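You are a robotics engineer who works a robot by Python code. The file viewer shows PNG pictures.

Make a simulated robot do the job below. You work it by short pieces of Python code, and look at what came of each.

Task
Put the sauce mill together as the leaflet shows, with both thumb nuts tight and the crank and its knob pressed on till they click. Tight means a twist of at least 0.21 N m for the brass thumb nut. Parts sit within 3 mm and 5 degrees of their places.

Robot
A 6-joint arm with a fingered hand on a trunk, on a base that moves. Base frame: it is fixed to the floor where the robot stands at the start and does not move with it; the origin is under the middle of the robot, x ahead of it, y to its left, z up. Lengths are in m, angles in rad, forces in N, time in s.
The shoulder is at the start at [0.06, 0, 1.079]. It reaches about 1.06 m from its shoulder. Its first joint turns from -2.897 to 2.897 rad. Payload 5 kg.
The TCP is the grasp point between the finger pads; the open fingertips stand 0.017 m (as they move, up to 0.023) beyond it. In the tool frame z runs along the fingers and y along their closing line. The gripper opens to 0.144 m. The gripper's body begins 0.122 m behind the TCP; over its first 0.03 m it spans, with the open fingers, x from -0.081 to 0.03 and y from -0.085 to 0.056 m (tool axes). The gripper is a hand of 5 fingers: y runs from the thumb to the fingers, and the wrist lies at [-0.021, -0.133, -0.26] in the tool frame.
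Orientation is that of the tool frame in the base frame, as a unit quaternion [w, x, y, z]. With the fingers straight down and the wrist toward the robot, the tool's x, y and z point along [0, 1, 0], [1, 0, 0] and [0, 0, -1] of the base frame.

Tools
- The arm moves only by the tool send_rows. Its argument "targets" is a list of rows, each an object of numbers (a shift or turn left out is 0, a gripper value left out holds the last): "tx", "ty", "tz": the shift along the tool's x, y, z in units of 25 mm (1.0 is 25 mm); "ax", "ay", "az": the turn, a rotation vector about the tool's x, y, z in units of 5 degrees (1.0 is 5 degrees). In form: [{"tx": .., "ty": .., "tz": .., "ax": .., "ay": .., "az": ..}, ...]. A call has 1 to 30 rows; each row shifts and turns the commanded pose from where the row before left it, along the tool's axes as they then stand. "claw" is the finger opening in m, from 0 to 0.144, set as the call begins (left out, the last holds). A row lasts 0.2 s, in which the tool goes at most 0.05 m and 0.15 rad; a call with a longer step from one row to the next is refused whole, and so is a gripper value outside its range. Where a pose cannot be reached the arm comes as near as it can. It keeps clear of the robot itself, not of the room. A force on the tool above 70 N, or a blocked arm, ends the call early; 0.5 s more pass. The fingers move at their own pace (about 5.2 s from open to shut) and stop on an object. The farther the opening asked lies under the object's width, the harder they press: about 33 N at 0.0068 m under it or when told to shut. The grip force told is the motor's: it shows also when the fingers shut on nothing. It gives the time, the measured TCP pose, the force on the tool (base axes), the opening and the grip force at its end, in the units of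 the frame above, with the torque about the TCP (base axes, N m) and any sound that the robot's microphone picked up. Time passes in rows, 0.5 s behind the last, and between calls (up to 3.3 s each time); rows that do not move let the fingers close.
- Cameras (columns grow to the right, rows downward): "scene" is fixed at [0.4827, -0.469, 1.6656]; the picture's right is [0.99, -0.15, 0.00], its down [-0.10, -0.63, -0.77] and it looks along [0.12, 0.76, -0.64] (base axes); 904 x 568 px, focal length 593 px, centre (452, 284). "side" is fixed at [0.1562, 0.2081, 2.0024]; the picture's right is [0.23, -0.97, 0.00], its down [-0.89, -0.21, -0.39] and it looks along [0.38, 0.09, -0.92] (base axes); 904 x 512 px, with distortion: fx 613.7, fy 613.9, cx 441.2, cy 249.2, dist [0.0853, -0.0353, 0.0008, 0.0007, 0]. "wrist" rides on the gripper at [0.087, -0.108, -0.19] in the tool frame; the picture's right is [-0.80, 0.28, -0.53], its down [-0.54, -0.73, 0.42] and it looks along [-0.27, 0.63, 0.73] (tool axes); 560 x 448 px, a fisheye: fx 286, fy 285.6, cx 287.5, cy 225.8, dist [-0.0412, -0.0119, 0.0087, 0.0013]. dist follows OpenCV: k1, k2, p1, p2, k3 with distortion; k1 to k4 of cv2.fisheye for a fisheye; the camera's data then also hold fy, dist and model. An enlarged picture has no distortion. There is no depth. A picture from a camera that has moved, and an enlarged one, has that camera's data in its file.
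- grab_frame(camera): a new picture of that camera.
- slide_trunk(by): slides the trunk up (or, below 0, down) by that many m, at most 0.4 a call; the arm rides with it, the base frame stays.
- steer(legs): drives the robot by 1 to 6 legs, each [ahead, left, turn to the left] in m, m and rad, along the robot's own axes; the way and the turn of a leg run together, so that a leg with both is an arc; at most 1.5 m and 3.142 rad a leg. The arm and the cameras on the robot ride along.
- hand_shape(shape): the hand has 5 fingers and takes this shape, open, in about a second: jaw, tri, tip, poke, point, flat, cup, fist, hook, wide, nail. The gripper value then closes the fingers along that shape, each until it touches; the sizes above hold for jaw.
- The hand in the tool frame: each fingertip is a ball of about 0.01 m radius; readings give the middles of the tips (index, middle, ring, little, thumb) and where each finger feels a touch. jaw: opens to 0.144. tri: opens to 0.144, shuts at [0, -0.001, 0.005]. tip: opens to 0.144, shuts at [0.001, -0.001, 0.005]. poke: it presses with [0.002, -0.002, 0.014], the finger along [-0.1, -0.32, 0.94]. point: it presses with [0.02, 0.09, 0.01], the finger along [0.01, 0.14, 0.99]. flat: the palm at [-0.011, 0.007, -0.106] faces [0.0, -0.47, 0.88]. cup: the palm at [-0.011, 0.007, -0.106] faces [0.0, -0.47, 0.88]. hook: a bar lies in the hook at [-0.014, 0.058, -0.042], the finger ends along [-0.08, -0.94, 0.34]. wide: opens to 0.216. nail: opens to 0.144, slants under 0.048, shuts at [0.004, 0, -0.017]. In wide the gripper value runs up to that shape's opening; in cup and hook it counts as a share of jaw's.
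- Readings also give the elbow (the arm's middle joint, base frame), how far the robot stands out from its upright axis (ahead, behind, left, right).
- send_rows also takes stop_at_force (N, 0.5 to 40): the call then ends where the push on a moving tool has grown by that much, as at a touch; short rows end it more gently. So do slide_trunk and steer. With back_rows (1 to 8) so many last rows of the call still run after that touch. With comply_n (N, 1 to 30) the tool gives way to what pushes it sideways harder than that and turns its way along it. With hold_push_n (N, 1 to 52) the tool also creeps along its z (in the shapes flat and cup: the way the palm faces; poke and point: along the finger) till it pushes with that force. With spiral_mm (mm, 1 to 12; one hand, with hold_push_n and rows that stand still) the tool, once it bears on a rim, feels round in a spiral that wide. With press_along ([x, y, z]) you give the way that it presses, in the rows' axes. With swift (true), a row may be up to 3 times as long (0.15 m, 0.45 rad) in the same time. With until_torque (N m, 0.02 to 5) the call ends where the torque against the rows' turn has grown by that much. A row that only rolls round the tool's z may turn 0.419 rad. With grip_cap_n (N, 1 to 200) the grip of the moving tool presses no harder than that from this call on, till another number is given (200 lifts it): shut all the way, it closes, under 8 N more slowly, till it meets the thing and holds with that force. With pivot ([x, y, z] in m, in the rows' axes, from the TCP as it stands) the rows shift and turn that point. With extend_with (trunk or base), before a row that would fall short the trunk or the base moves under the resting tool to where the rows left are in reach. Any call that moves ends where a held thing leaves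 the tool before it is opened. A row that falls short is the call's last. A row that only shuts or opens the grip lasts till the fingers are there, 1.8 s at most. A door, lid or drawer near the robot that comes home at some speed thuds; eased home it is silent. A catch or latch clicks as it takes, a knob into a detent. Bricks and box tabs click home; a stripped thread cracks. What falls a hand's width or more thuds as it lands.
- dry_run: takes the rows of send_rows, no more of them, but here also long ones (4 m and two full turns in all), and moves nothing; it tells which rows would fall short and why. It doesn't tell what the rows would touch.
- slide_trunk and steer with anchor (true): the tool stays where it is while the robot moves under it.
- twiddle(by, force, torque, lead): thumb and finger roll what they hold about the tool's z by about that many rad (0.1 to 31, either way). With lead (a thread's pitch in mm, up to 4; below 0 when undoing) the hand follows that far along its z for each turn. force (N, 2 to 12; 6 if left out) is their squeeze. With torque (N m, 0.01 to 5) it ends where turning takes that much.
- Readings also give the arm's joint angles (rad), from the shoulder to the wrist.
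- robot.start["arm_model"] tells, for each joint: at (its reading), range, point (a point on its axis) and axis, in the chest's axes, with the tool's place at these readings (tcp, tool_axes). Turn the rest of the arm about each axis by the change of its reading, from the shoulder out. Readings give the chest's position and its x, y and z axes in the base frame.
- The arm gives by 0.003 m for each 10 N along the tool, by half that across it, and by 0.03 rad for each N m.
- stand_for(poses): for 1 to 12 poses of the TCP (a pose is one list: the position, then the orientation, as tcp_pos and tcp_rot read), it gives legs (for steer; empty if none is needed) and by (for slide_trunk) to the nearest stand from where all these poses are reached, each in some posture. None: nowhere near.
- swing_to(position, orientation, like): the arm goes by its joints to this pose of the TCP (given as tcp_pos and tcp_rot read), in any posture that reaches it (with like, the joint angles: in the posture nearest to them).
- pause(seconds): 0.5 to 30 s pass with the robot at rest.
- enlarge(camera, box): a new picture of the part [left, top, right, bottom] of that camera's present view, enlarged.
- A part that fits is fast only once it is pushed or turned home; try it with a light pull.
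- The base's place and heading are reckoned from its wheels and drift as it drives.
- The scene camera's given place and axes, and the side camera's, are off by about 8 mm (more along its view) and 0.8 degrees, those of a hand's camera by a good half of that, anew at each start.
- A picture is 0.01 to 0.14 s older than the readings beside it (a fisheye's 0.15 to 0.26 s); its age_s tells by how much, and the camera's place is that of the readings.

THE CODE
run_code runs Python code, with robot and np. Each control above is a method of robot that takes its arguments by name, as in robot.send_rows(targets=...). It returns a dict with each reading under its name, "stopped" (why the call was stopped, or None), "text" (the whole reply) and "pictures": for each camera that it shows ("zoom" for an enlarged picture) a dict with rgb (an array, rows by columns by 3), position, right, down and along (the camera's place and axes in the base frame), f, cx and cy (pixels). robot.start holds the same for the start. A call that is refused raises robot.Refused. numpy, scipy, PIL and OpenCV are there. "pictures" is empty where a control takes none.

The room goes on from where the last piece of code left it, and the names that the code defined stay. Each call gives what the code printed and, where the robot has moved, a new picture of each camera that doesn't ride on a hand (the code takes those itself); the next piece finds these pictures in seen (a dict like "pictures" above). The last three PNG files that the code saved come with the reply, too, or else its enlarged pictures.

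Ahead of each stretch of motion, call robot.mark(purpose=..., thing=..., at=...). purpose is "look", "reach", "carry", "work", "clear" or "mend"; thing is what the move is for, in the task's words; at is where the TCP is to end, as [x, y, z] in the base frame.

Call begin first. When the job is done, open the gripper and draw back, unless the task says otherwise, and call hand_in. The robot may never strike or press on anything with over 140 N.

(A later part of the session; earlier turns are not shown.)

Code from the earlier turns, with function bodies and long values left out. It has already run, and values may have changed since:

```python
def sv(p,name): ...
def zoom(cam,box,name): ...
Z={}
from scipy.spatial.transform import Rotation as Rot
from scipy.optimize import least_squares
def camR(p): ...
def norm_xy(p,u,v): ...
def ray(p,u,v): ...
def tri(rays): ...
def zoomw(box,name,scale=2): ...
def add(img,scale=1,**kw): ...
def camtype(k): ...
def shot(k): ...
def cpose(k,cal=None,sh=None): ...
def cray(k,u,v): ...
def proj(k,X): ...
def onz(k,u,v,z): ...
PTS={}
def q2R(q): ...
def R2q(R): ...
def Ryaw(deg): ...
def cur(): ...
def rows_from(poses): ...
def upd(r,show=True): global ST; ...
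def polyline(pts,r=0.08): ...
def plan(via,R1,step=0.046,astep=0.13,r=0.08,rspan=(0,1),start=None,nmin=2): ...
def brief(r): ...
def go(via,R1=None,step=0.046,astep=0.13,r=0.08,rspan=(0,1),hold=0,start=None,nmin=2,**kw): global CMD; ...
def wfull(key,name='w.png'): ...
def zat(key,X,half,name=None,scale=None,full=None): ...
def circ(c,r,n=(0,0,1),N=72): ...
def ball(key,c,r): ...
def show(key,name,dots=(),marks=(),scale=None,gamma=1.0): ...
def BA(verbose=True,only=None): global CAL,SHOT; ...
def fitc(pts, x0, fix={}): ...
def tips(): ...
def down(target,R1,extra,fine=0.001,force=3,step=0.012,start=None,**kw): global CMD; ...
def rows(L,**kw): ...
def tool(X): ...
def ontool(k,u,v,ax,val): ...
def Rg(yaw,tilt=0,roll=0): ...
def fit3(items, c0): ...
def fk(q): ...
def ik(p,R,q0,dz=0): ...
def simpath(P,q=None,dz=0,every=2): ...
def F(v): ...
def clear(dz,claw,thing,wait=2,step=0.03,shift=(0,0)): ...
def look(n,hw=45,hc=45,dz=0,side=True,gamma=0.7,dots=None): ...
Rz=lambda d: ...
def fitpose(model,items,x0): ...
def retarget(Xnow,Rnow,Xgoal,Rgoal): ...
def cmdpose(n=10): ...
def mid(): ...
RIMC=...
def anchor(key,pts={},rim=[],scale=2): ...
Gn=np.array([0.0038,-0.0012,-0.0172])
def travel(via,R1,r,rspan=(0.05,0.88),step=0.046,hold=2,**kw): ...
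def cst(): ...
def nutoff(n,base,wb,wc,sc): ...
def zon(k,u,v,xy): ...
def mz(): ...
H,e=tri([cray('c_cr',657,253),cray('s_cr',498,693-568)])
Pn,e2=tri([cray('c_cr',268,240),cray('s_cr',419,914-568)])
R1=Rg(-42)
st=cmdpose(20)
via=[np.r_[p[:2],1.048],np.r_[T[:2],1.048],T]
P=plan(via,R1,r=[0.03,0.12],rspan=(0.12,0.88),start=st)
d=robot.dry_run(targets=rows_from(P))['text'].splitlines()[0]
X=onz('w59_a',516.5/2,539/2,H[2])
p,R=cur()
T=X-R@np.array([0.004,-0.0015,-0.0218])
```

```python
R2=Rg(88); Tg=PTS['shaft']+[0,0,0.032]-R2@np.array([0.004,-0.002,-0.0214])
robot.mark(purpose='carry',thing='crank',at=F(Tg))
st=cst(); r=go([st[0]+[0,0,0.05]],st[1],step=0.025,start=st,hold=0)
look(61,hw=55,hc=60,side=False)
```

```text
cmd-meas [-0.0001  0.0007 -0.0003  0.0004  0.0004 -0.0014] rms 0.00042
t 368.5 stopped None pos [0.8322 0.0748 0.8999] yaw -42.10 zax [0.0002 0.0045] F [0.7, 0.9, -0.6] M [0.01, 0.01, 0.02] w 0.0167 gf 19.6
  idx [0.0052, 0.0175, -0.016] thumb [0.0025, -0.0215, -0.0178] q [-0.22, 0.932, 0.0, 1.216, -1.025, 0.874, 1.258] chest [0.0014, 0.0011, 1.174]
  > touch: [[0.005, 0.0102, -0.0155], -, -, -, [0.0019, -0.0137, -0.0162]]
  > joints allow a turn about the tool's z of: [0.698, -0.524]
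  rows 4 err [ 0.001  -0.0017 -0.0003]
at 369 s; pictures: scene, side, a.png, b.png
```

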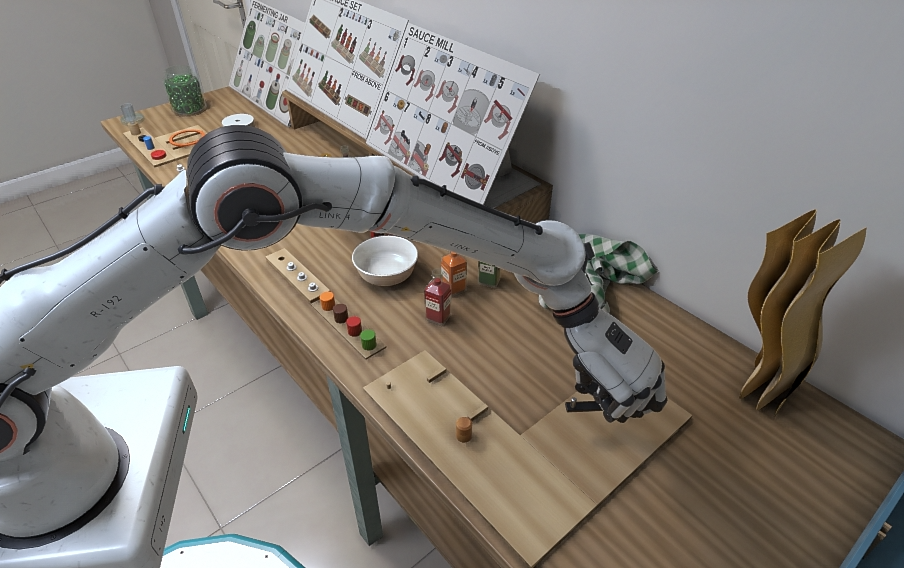

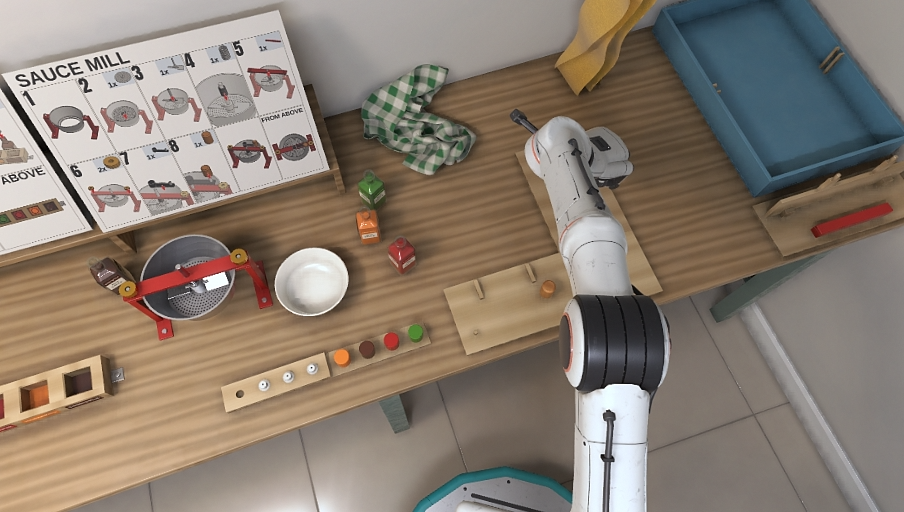

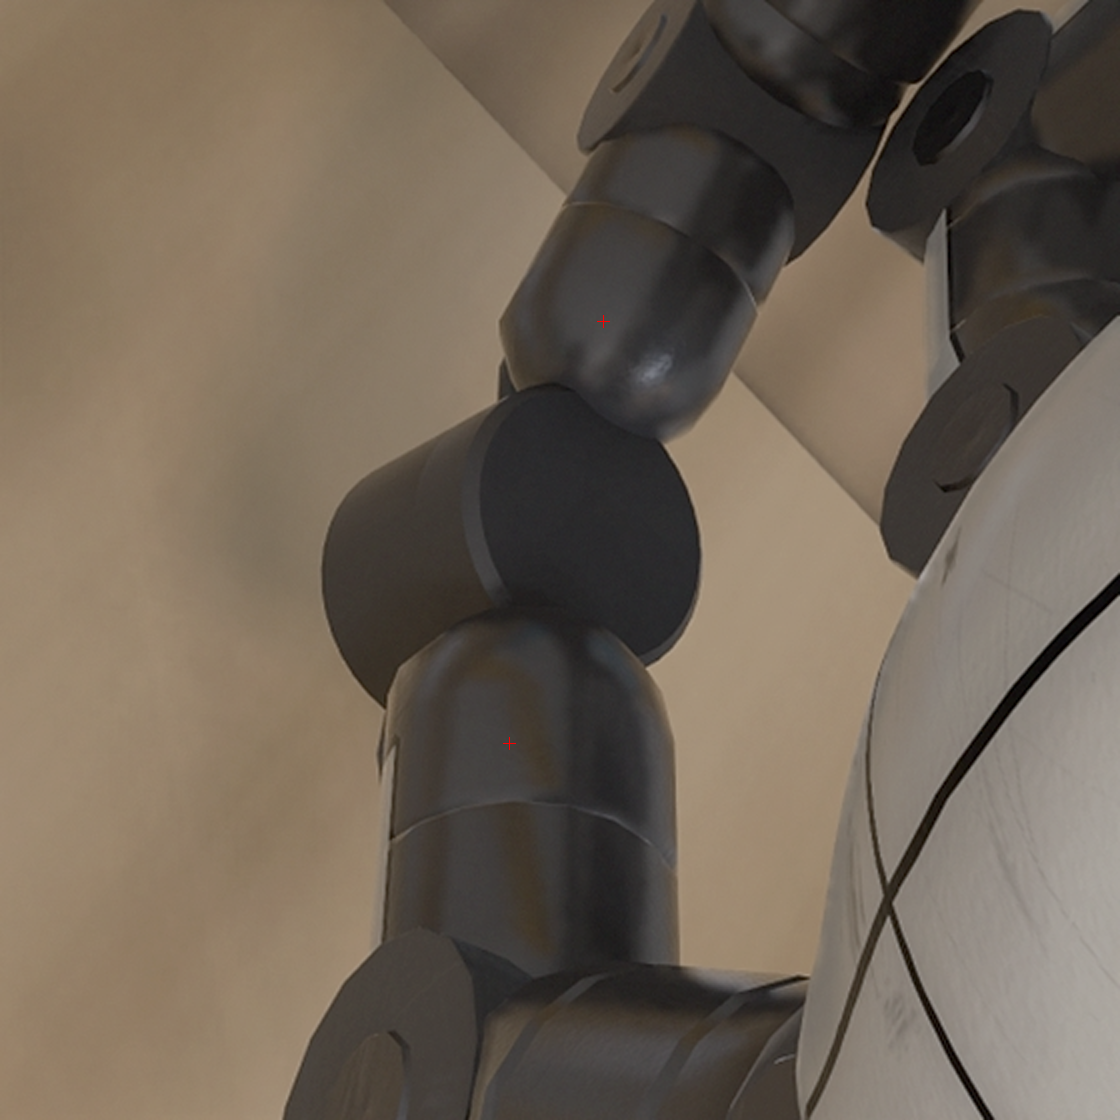

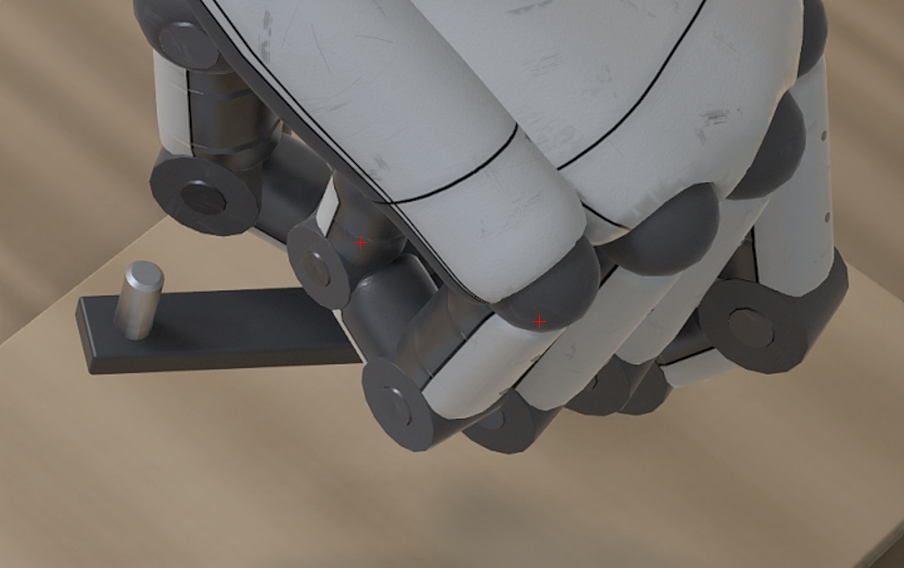

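```python
from scipy.ndimage import map_coordinates, gaussian_filter
def seg(a,b,n=20): return np.linspace(a,b,n)
def cylsil(c0,c1,r,cam,n=10):
    ax=(c1-c0)/np.linalg.norm(c1-c0); v=cam-(c0+c1)/2; v=v-ax*(v@ax); dd=np.linalg.norm(v); v/=dd; w=np.cross(ax,v); s=r/dd
    return [seg(c0+r*(s*v+g*np.sqrt(1-s*s)*w),c1+r*(s*v+g*np.sqrt(1-s*s)*w),n) for g in(1,-1)]
def arc(c,r,cam,half=80,n=24,flip=False):
    a0=np.arctan2(*(cam-c)[1::-1])+(np.pi if flip else 0); t=a0+np.radians(np.linspace(-half,half,n)); return c+r*np.c_[np.cos(t),np.sin(t),0*t]
CM=dict(r=0.0119,rt=0.0110,h=0.0217,L=0.0638,zp=0.0034,za=-0.015,Le=0.0742,w=0.0078)
def crank_curves(cam,M=CM):
    A=np.array; C=[arc(A([0,0,0.]),M['rt'],cam,70),arc(A([0,0,-.001]),M['r'],cam,80),arc(A([0,0,0.]),M['rt'],cam,50,flip=True),arc(A([0,0,-M['h']]),M['r'],cam,85)]
    C+=cylsil(A([0,0,-.003]),A([0,0,-.020]),M['r'],cam)
    C+=[arc(A([M['L'],0,M['zp']]),.003,cam,70,10),arc(A([M['L'],0,M['zp']-.001]),.004,cam,70,10,flip=True),arc(A([M['L'],0,M['za']]),.004,cam,60,10)]
    C+=cylsil(A([M['L'],0,M['zp']-.002]),A([M['L'],0,M['za']+.002]),.004,cam)
    s=np.sign(cam[1])
    C+=[seg([.016,-s*M['w'],M['za']],[M['Le']-.002,-s*M['w'],M['za']]),seg([.016,s*M['w'],-.022],[M['Le']-.002,s*M['w'],-.022])]
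    z=M['za'] if cam[0]<M['Le'] else -.022
    C+=[seg([M['Le'],-.006,z],[M['Le'],.006,z],8)]
    return C
def campos(k): return cray(k,100,100)[0]
def edgefit(curves,keys,X0,R0,masks={},its=(5,3,2),free=(0,1,2,3,4,5),thr=1.2,verbose=True):
    X,Rm=np.array(X0,float),R0.copy()
    G={k:gaussian_filter((255*(Z[k]['rgb']/255.)**0.6),(1,1,0)) for k in keys}
    for rng in its:
        obs=[]
        for k in keys:
            cam=Rm.T@(campos(k)-X); sc=1 if k[0]=='w' else 1.5
            for C in curves(cam):
                uv=proj(k,X+C@Rm.T); t=np.gradient(uv,axis=0); t/=np.linalg.norm(t,axis=1)[:,None]+1e-9; n=np.c_[-t[:,1],t[:,0]]
                for P,u,nn in zip(C,uv,n):
                    if k in masks and not masks[k](*(u*(2 if k[0]=='w' else 1))): continue
                    s=np.arange(-rng*sc-1,rng*sc+1.01,0.25); pts=u+np.outer(s,nn)-0.5
                    pr=np.array([map_coordinates(G[k][...,c],pts[:,::-1].T,order=1) for c in range(3)])
                    g=np.linalg.norm(pr[:,8:]-pr[:,:-8],axis=0)/2/1.73; i=g.argmax()
                    if g[i]>thr and 0<i<len(g)-1: obs.append((k,P,u+s[i+4]*nn,nn))
        def mk(x):
            y=np.zeros(6); y[list(free)]=x; return X+y[:3],Rot.from_rotvec(y[3:]).as_matrix()@Rm
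        O={k:[np.array([o[j] for o in obs if o[0]==k]) for j in(1,2,3)] for k in keys}
        def res(x):
            Xa,Ra=mk(x); return np.concatenate([((proj(k,Xa+O[k][0]@Ra.T)-O[k][1])*O[k][2]).sum(1) for k in keys if len(O[k][0])])
        s=least_squares(res,np.zeros(len(free)),loss='soft_l1',f_scale=0.7,x_scale=np.array([.001]*3+[.02]*3)[list(free)]); X,Rm=mk(s.x)
    cov=np.linalg.pinv(s.jac.T@s.jac)
    if verbose: print('X',X,'tilt',np.degrees(Rm[:2,2]).round(2),'yaw %.2f'%np.degrees(np.arctan2(Rm[1,0],Rm[0,0])),'n',len(obs),'med',np.median(np.abs(s.fun)).round(2),'sd',np.sqrt(np.diag(cov)).round(4))
    return X,Rm
def showfit(curves,k,f,X,Rm,extra=[]):
    show(k,f,[np.concatenate([X+C@Rm.T for C in curves(Rm.T@(campos(k)-X))])]+extra,gamma=0.6)
Xc,Rc=edgefit(crank_curves,['c_cr','s_cr'],H,Rz(171.4))
Xc2,Rc2=edgefit(crank_curves,['w59_a','c_t59'],H,Rz(171.4),masks={'w59_a':lambda u,v:v<700,'c_t59':lambda u,v:u<275})
p,R=cur()
o,d=cray('w61_a',591/2,522/2); t=(p[2]+0.0214-o[2])/d[2]; Hx=o+t*d
model={'H':np.zeros(3),'B':np.array([0,0,-.0217]),'P':np.array([.0638,0,.0034]),'PB':np.array([.0638,0,-.015]),'C1':np.array([.0737,.0075,-.015]),'C2':np.array([.0737,-.0075,-.015])}
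Xa,Ra=fitpose(model,[('w61_a',2,{'H':(591,522),'B':(438,598)}),('c_t61',1,{'P':(146,272),'PB':(133,326),'C1':(93,358),'C2':(80,297)})],np.r_[Hx,172])
mk61={'w61_a':lambda u,v:(v<595 or (u<378 and v<700) or (u>660 and v<660)) and not(u>565 and v<450),'c_t61':lambda u,v:u<290}
Xa,Ra=edgefit(crank_curves,['w61_a','c_t61'],Xa,Ra,masks=mk61); print(tool(Xa),np.degrees(R.T@Ra[:,2]))
showfit(crank_curves,'w61_a','a.png',Xa,Ra); showfit(crank_curves,'c_t61','b.png',Xa,Ra); showfit(crank_curves,'c_cr','c.png',Xc,Rc)
```

```text
X [0.8318 0.0804 0.8725] tilt [-0.46 -0.21] yaw 171.24 n 387 med 0.68 sd [0.     0.     0.0001 0.0022 0.0015 0.0009]
X [0.832  0.0805 0.8727] tilt [-1.66 -0.16] yaw 170.45 n 148 med 0.92 sd [0.0001 0.0002 0.0003 0.0041 0.003  0.0075]
pos [0.8317 0.079  0.9204] axis tilt deg [-0.0269 -2.8074] yaw 174.3 res 0.00029
X [0.8317 0.0792 0.9211] tilt [-0.53 -3.1 ] yaw 174.42 n 147 med 0.71 sd [0.0001 0.0002 0.0003 0.0035 0.0027 0.0064]
[ 0.003  -0.0034 -0.0212] [ -2.462    1.5245 -57.2226]
at 369 s; pictures: a.png, b.png, c.png
```

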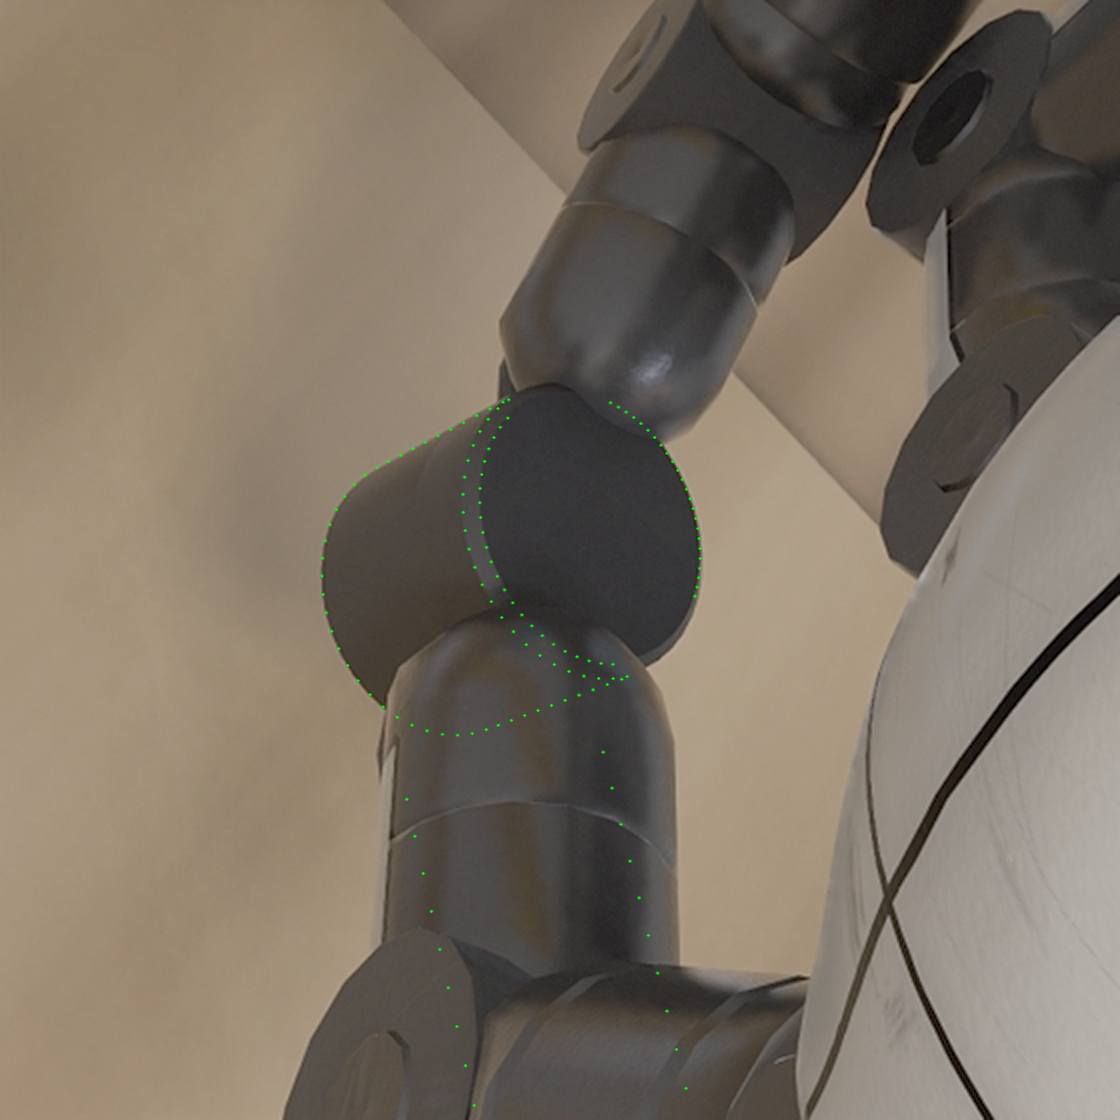

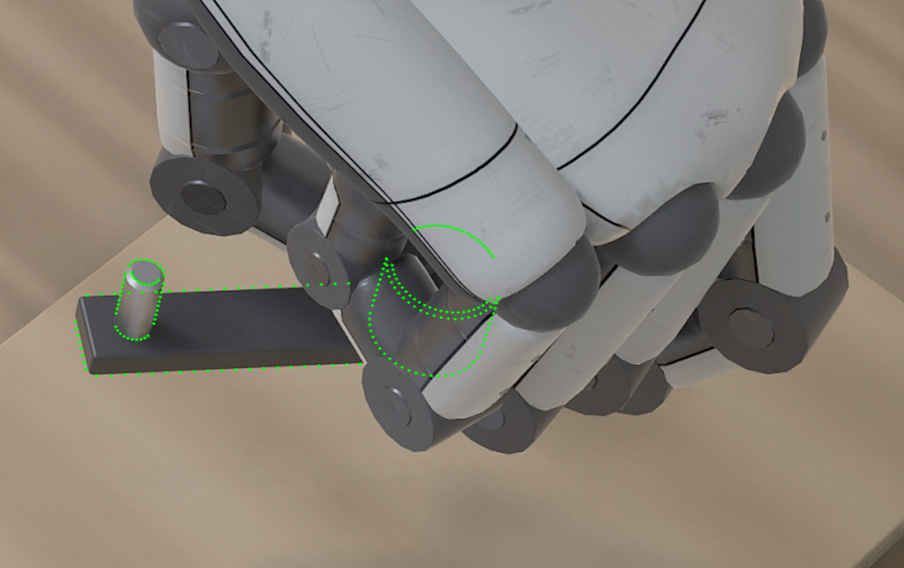

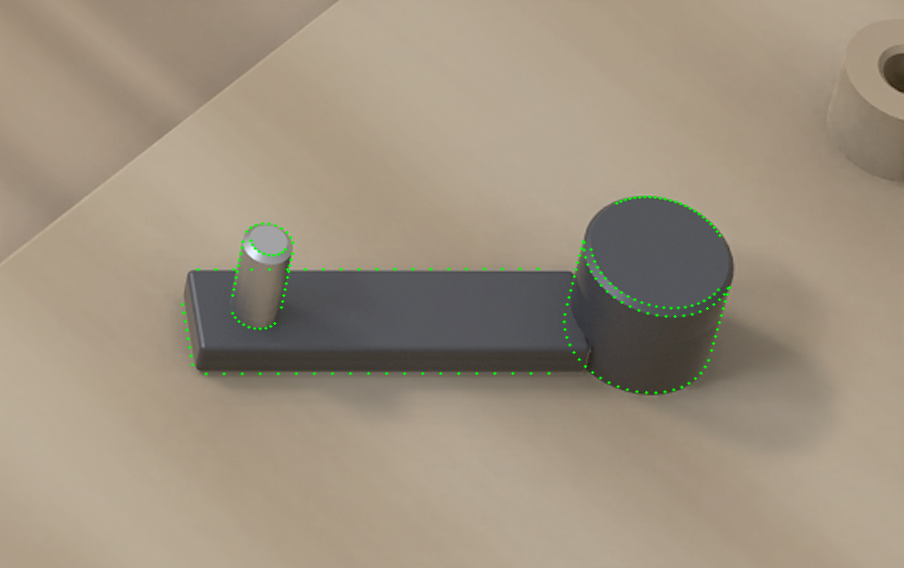

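```python
def tiltR(tx,ty,yaw):
    a=np.radians([tx,ty]); return Rot.from_rotvec([-a[1],a[0],0]).as_matrix()@Rz(yaw)
Ra2=tiltR(0.1,-2.9,174.6); print(np.degrees(Ra2[:2,2]))
p,R=cur(); CT=tool(Xa); CR=R.T@Ra2
T,R1=retarget(Xa,Ra2,np.array([0.433,0.7304,1.0516]),Rz(-58.2)); print(T,R1)
robot.mark(purpose='carry',thing='crank',at=F(T))
st=cmdpose(20); via=[np.r_[p[:2],1.06],np.r_[T[:2],1.06],T]
P=plan(via,R1,r=[0.12,0.025],rspan=(0.04,0.92),start=st); simpath(P,dz=0.095,every=3)
d=robot.dry_run(targets=rows_from(P))['text'].splitlines()[0]; print(len(P),d); assert d.startswith('every')
r=go(via,R1,r=[0.12,0.025],rspan=(0.04,0.92),start=st,hold=min(2,31-len(P)))
look(62,hw=55,hc=35,dz=-0.015)
```

```text
[ 0.1    -2.8988]
[0.437  0.7341 1.0306] [[-0.9958  0.0848  0.0356]
 [ 0.0859  0.9959  0.0294]
 [-0.0329  0.0324 -0.9989]]
cmd-meas [-0.0011  0.002   0.0005 -0.0006 -0.0009 -0.0012] rms 0.00042
0 [0.831 0.077 0.9  ] [-0.22  1.1   1.17 -1.1   0.79  1.42] 0.0
3 [0.831 0.076 0.955] [-0.21  0.99  1.23 -1.05  0.78  1.31] 0.0
6 [0.798 0.132 1.053] [-0.25  0.71  1.46 -0.89  0.6   1.  ] 0.0
9 [0.729 0.248 1.06 ] [-0.39  0.59  1.66 -0.78  0.39  0.83] 0.0
12 [0.659 0.364 1.06 ] [-0.54  0.55  1.72 -0.42  0.25  0.37] 0.0
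15 [0.589 0.48  1.06 ] [-0.69  0.59  1.66  0.21  0.26 -0.43] 0.0
18 [0.519 0.597 1.06 ] [-0.83  0.7   1.46  0.46  0.44 -0.94] 0.0
21 [0.454 0.705 1.06 ] [-0.96  0.89  1.13  0.4   0.67 -1.11] 0.0
24 [0.437 0.734 1.031] [-1.    0.98  1.05  0.38  0.63 -1.04] 0.0
25 every row is in reach
t 374.0 stopped None pos [0.4344 0.7334 1.0293] yaw 85.10 zax [0.0332 0.0266] F [-0.7, -0.1, 0.5] M [0.04, 0.01, 0.0] w 0.0167 gf 20.1
  idx [0.0052, 0.0175, -0.016] thumb [0.0046, -0.0221, -0.0183] q [-1.004, 0.867, 0.0, 1.009, 0.232, 0.796, -0.96] chest [0.0003, 0.0025, 1.173]
  > mean force: [0.21, 0.38, -0.27]
  > touch: [[0.0049, 0.0096, -0.0157], -, -, -, [0.0041, -0.0142, -0.016]]
  > joints allow a turn about the tool's z of: [1.571, -0.524]
  rows 26 err [-0.0026 -0.0007 -0.0013]
at 374 s; pictures: scene, side, a.png, b.png, c.png
```

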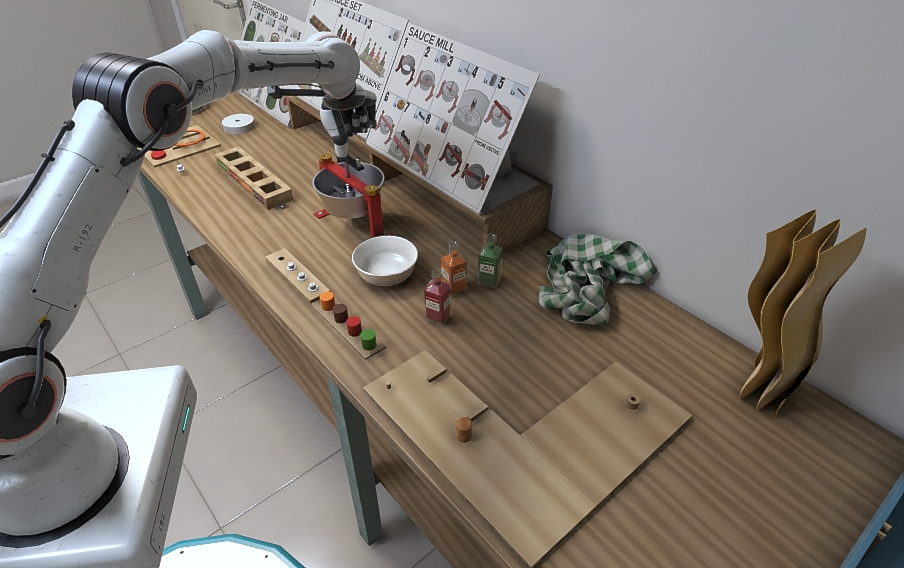

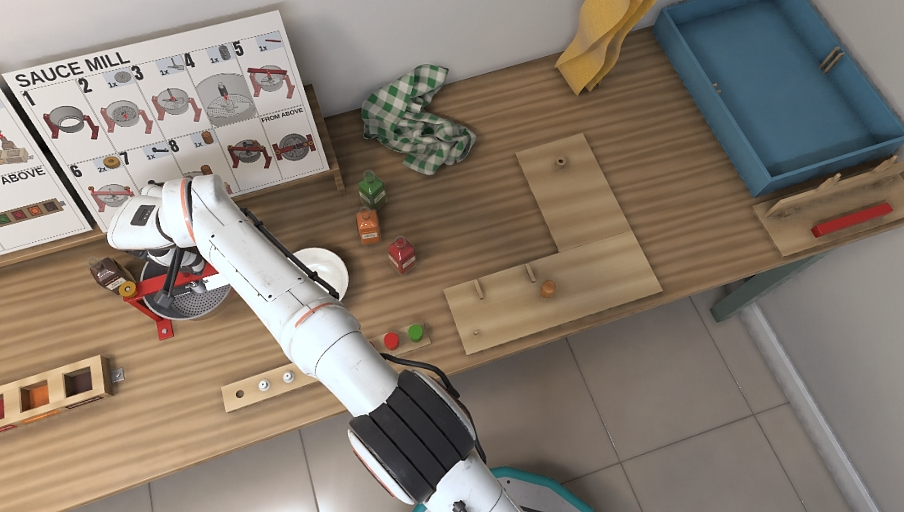

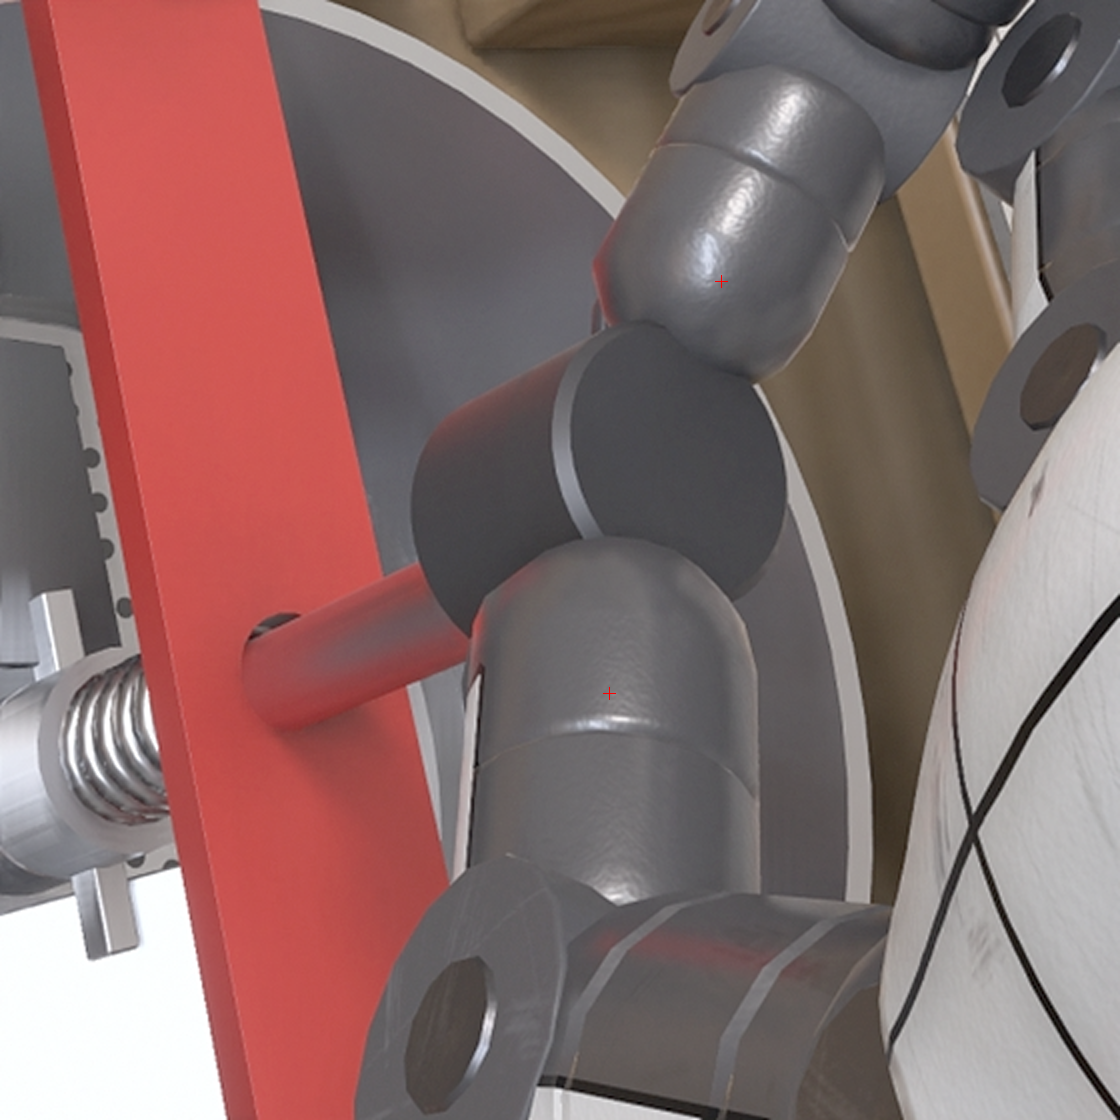

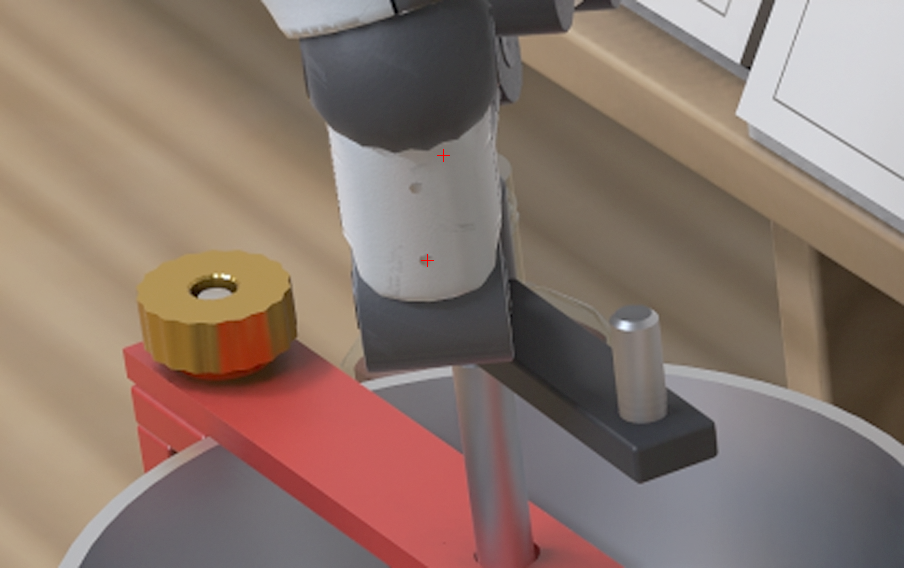

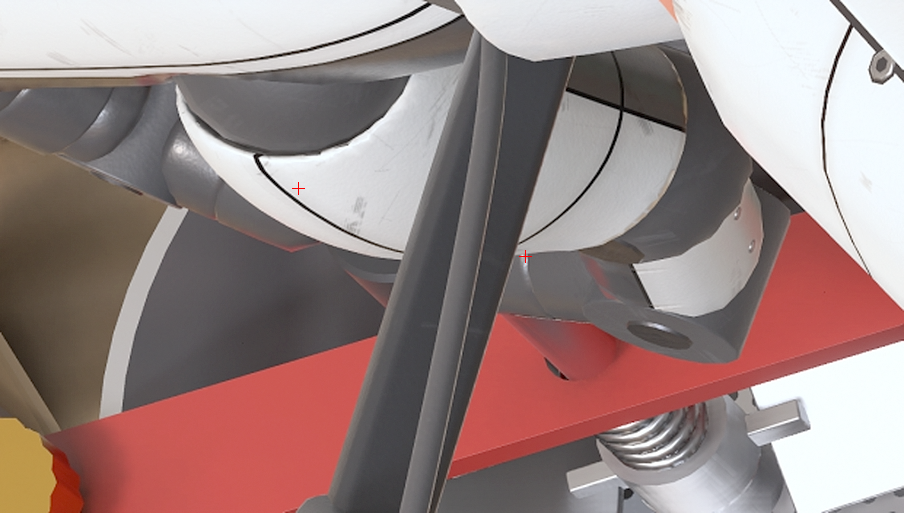

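```python
p,R=cur(); print(RIMC,'pred',p+R@CT,np.degrees((R@CR)[:2,2]))
PTS['sbase']=np.array([0.433,0.7303,0.9786])
k='w62_a'; uv=proj(k,circ(PTS['sbase'],.005))*2; c=proj(k,PTS['sbase'])[0]*2; print(c,uv[:,0].min(),uv[:,1].max())
anchor(k,{'sbase':(c[0]+243-uv[:,0].min(),c[1]+730-uv[:,1].max())})
mk={'w62_a':lambda u,v:(v<530 or (u<465 and v<630) or (u>750 and v<590)) and not(u>660 and v<390),'c_t62':lambda u,v:u>520 and not(600<u<672 and 335<v<395 and 615<u<658)}
Xa,Ra=edgefit(crank_curves,['w62_a','c_t62'],p+R@CT,R@CR,masks=mk,its=(9,6,3,2)); print(tool(Xa),np.degrees(R.T@Ra[:,2]),'mouth',Xa+Ra@[0,0,-.022]-PTS['shaft'])
def shaftdots(k): return [np.concatenate(cylsil(PTS['sbase'],PTS['shaft'],.005,campos(k),15)+[circ(PTS['sbase'],.005,N=30),circ(PTS['shaft'],.004,N=20)]),circ(RIMC[:3],RIMC[3],N=200)]
showfit(crank_curves,'w62_a','a.png',Xa,Ra,shaftdots('w62_a')); showfit(crank_curves,'c_t62','b.png',Xa,Ra,shaftdots('c_t62')); showfit(crank_curves,'s_t62','c.png',Xa,Ra,shaftdots('s_t62'))
```

```text
[0.4333 0.7313 0.9725 0.0812] pred [0.4304 0.7297 1.0503] [0.1389 0.1626]
[301.3105 683.1698] 257.0631518175871 734.5488913833462
shot [ 0.0006  0.0002  0.     -0.0009  0.0027 -0.0009] res [-0.   0.2  0.1]
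X [0.4281 0.7294 1.0516] tilt [ 1.15 -0.41] yaw -58.63 n 98 med 0.72 sd [0.0003 0.0006 0.0006 0.0064 0.0046 0.0053]
[ 0.0052 -0.0039 -0.0226] [ -2.9469   1.3701 -57.2035] mouth [-0.0053 -0.0007  0.01  ]
at 374 s; pictures: a.png, b.png, c.png
```

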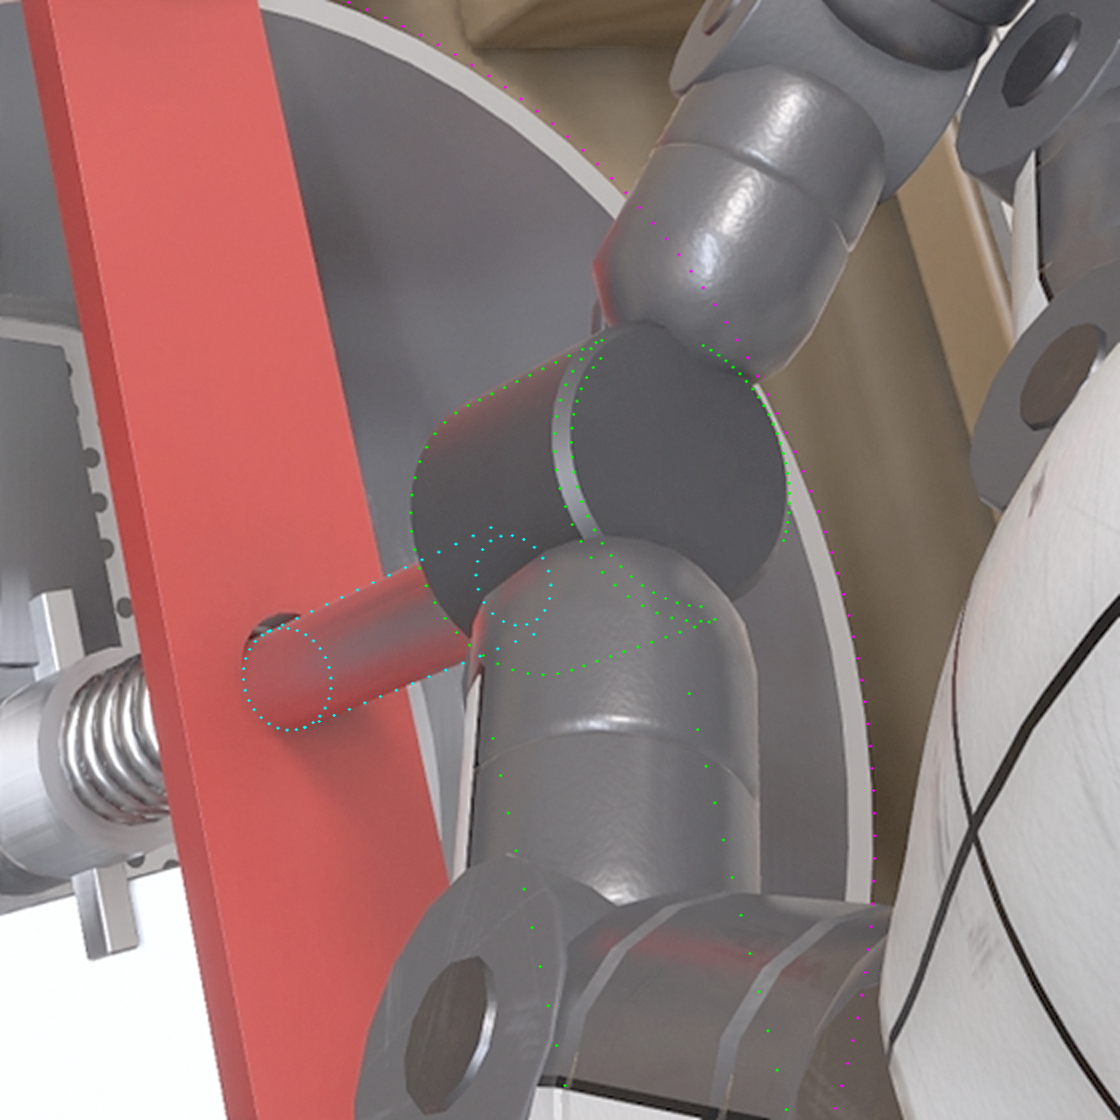

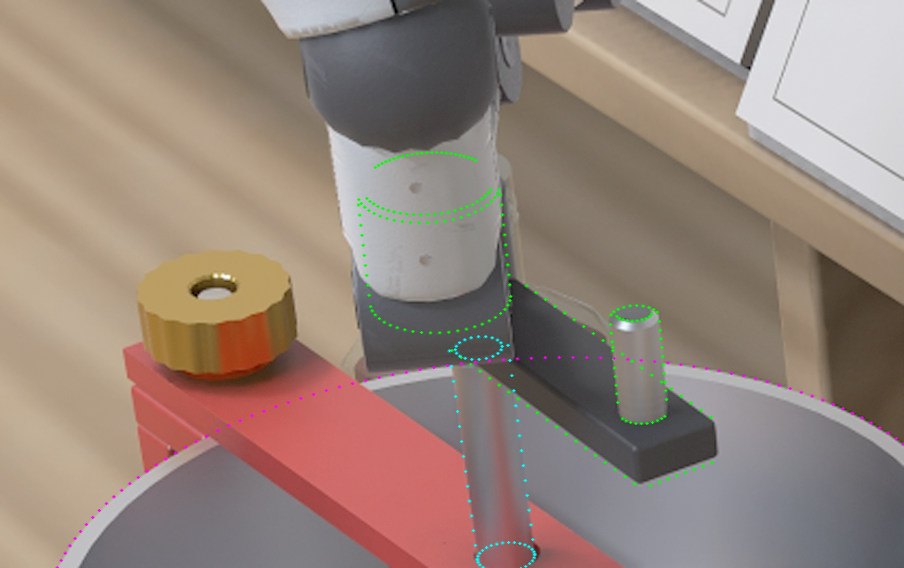

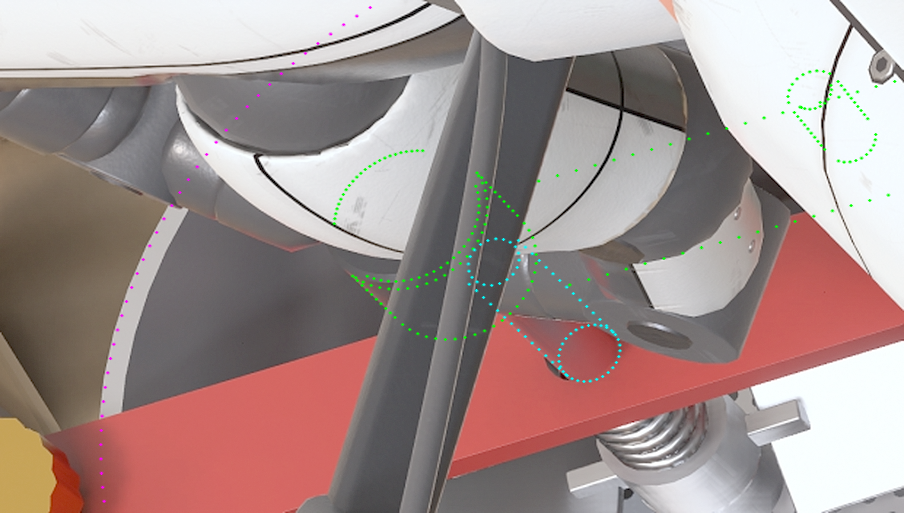

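```python
Xb=np.array([0.4287,0.7300,1.0505]); Rb=tiltR(0.6,-0.2,-58.6)
T,R1=retarget(Xb,Rb,np.array([0.433,0.7303,1.0196+0.022+0.002]),Rz(-58.2))
st=cmdpose(24)
r=go([T],R1,step=0.004,start=(st[0],cur()[1]),hold=1)
look(63,hw=55,hc=35,dz=-0.02)
```

```text
cmd-meas [ 0.003  -0.0002  0.0003 -0.0013 -0.006  -0.0016] rms 0.00046
t 375.1 stopped None pos [0.4373 0.7348 1.0211] yaw 85.22 zax [0.043  0.0242] F [0.9, 0.1, -0.5] M [0.02, 0.01, -0.02] w 0.0159 gf 20.2
  idx [0.0052, 0.0175, -0.016] thumb [0.0049, -0.022, -0.0171] q [-1.004, 0.878, 0.0, 1.005, 0.23, 0.782, -0.96] chest [0.0003, 0.0025, 1.173]
  > touch: [[0.0049, 0.0096, -0.0146], -, -, -, [0.0055, -0.0142, -0.0146]]
  > joints allow a turn about the tool's z of: [1.571, -0.524]
  rows 3 err [-0.0016  0.0011 -0.0013]
at 375 s; pictures: scene, side, a.png, b.png, c.png
```

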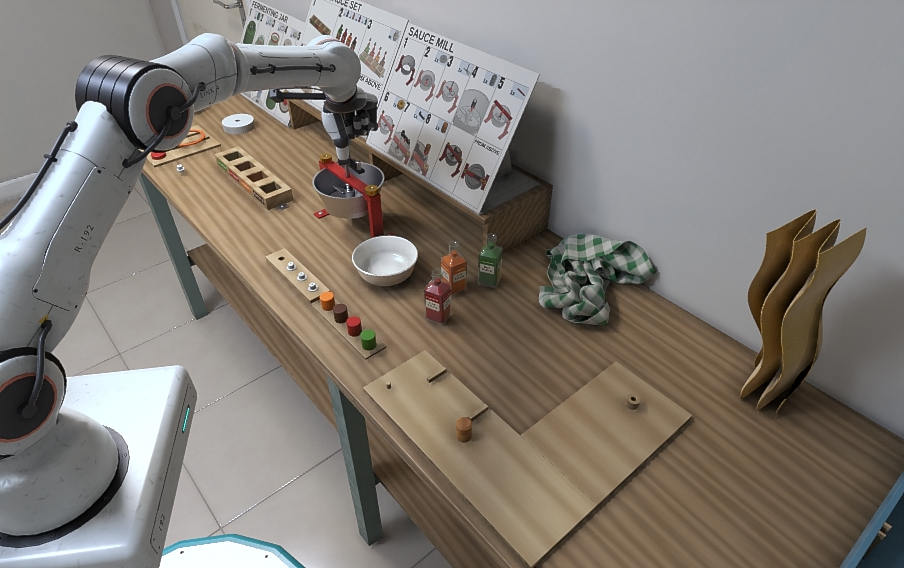

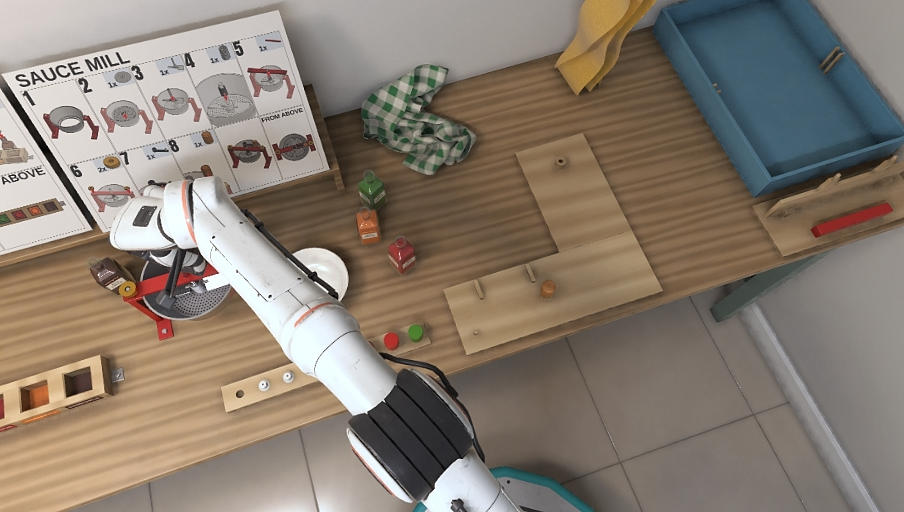

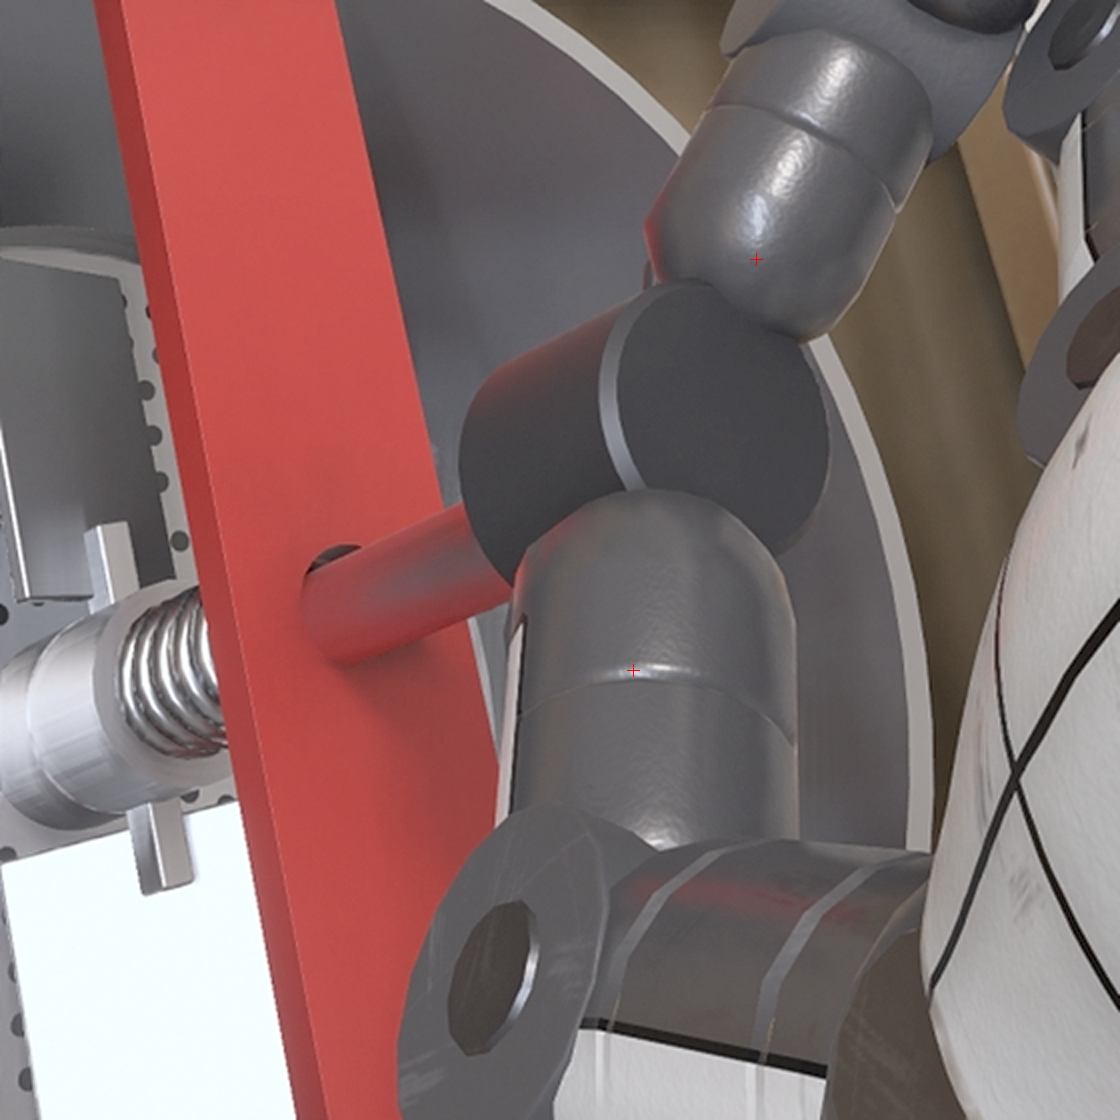

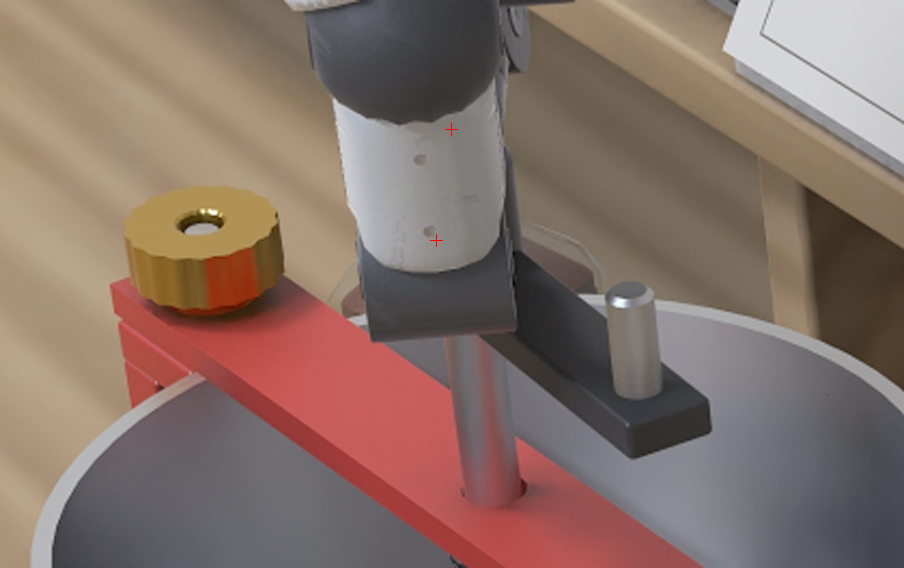

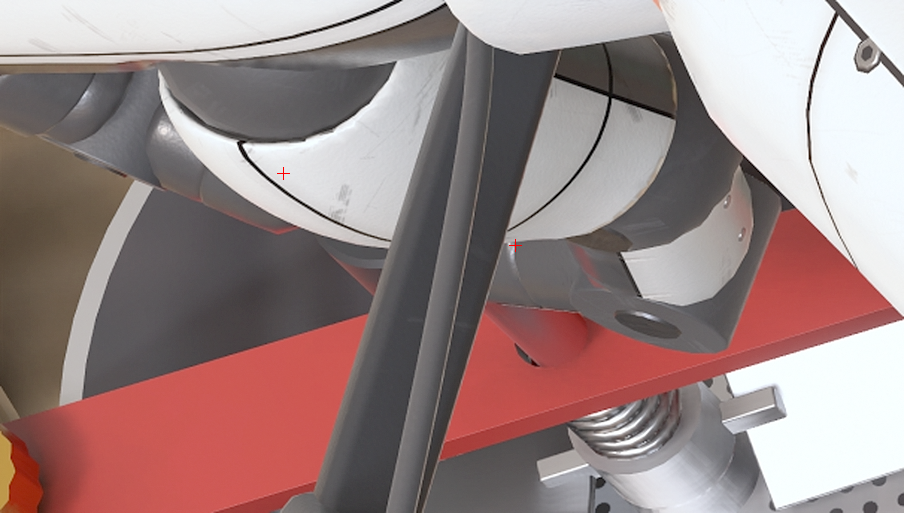

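```python
p,R=cur()
def anch(k,l,b):
    uv=proj(k,circ(PTS['sbase'],.005))*2; c=proj(k,PTS['sbase'])[0]*2
    anchor(k,{'sbase':(c[0]+l-uv[:,0].min(),c[1]+b-uv[:,1].max())})
anch('w63_a',302,665)
mk={'w63_a':lambda u,v:(v<483 or (u<510 and v<580) or (u>790 and v<545)) and not(u>705 and v<350),'c_t63':lambda u,v:u>525 and not(310<v<370 and 612<u<654),'s_t63':lambda u,v:u<378 and v>250}
Xa,Ra=edgefit(crank_curves,['w63_a','c_t63'],p+R@np.array([0.0046,-0.0033,-0.0215]),R@CR,masks=mk,its=(9,6,3,2)); print(tool(Xa),np.degrees(R.T@Ra[:,2]),'mouth',Xa+Ra@[0,0,-.022]-PTS['shaft'])
showfit(crank_curves,'w63_a','a.png',Xa,Ra,shaftdots('w63_a')); showfit(crank_curves,'c_t63','b.png',Xa,Ra,shaftdots('c_t63')); showfit(crank_curves,'s_t63','c.png',Xa,Ra,shaftdots('s_t63'))
st=cmdpose(24)
```

```text
shot [ 0.0003  0.0009 -0.0002 -0.0045  0.0014 -0.0009] res [0.3 0.2 0.2]
X [0.4315 0.7325 1.042 ] tilt [0.82 0.57] yaw -61.71 n 143 med 0.49 sd [0.0002 0.0002 0.0003 0.004  0.0028 0.0029]
[ 0.0047 -0.0022 -0.0212] [ -3.11     2.2252 -57.168 ] mouth [-0.0017  0.002   0.0004]
cmd-meas [ 0.0012 -0.0013  0.0015  0.0014 -0.0019 -0.0054] rms 0.00046
at 375 s; pictures: scene, side, a.png, b.png, c.png
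```

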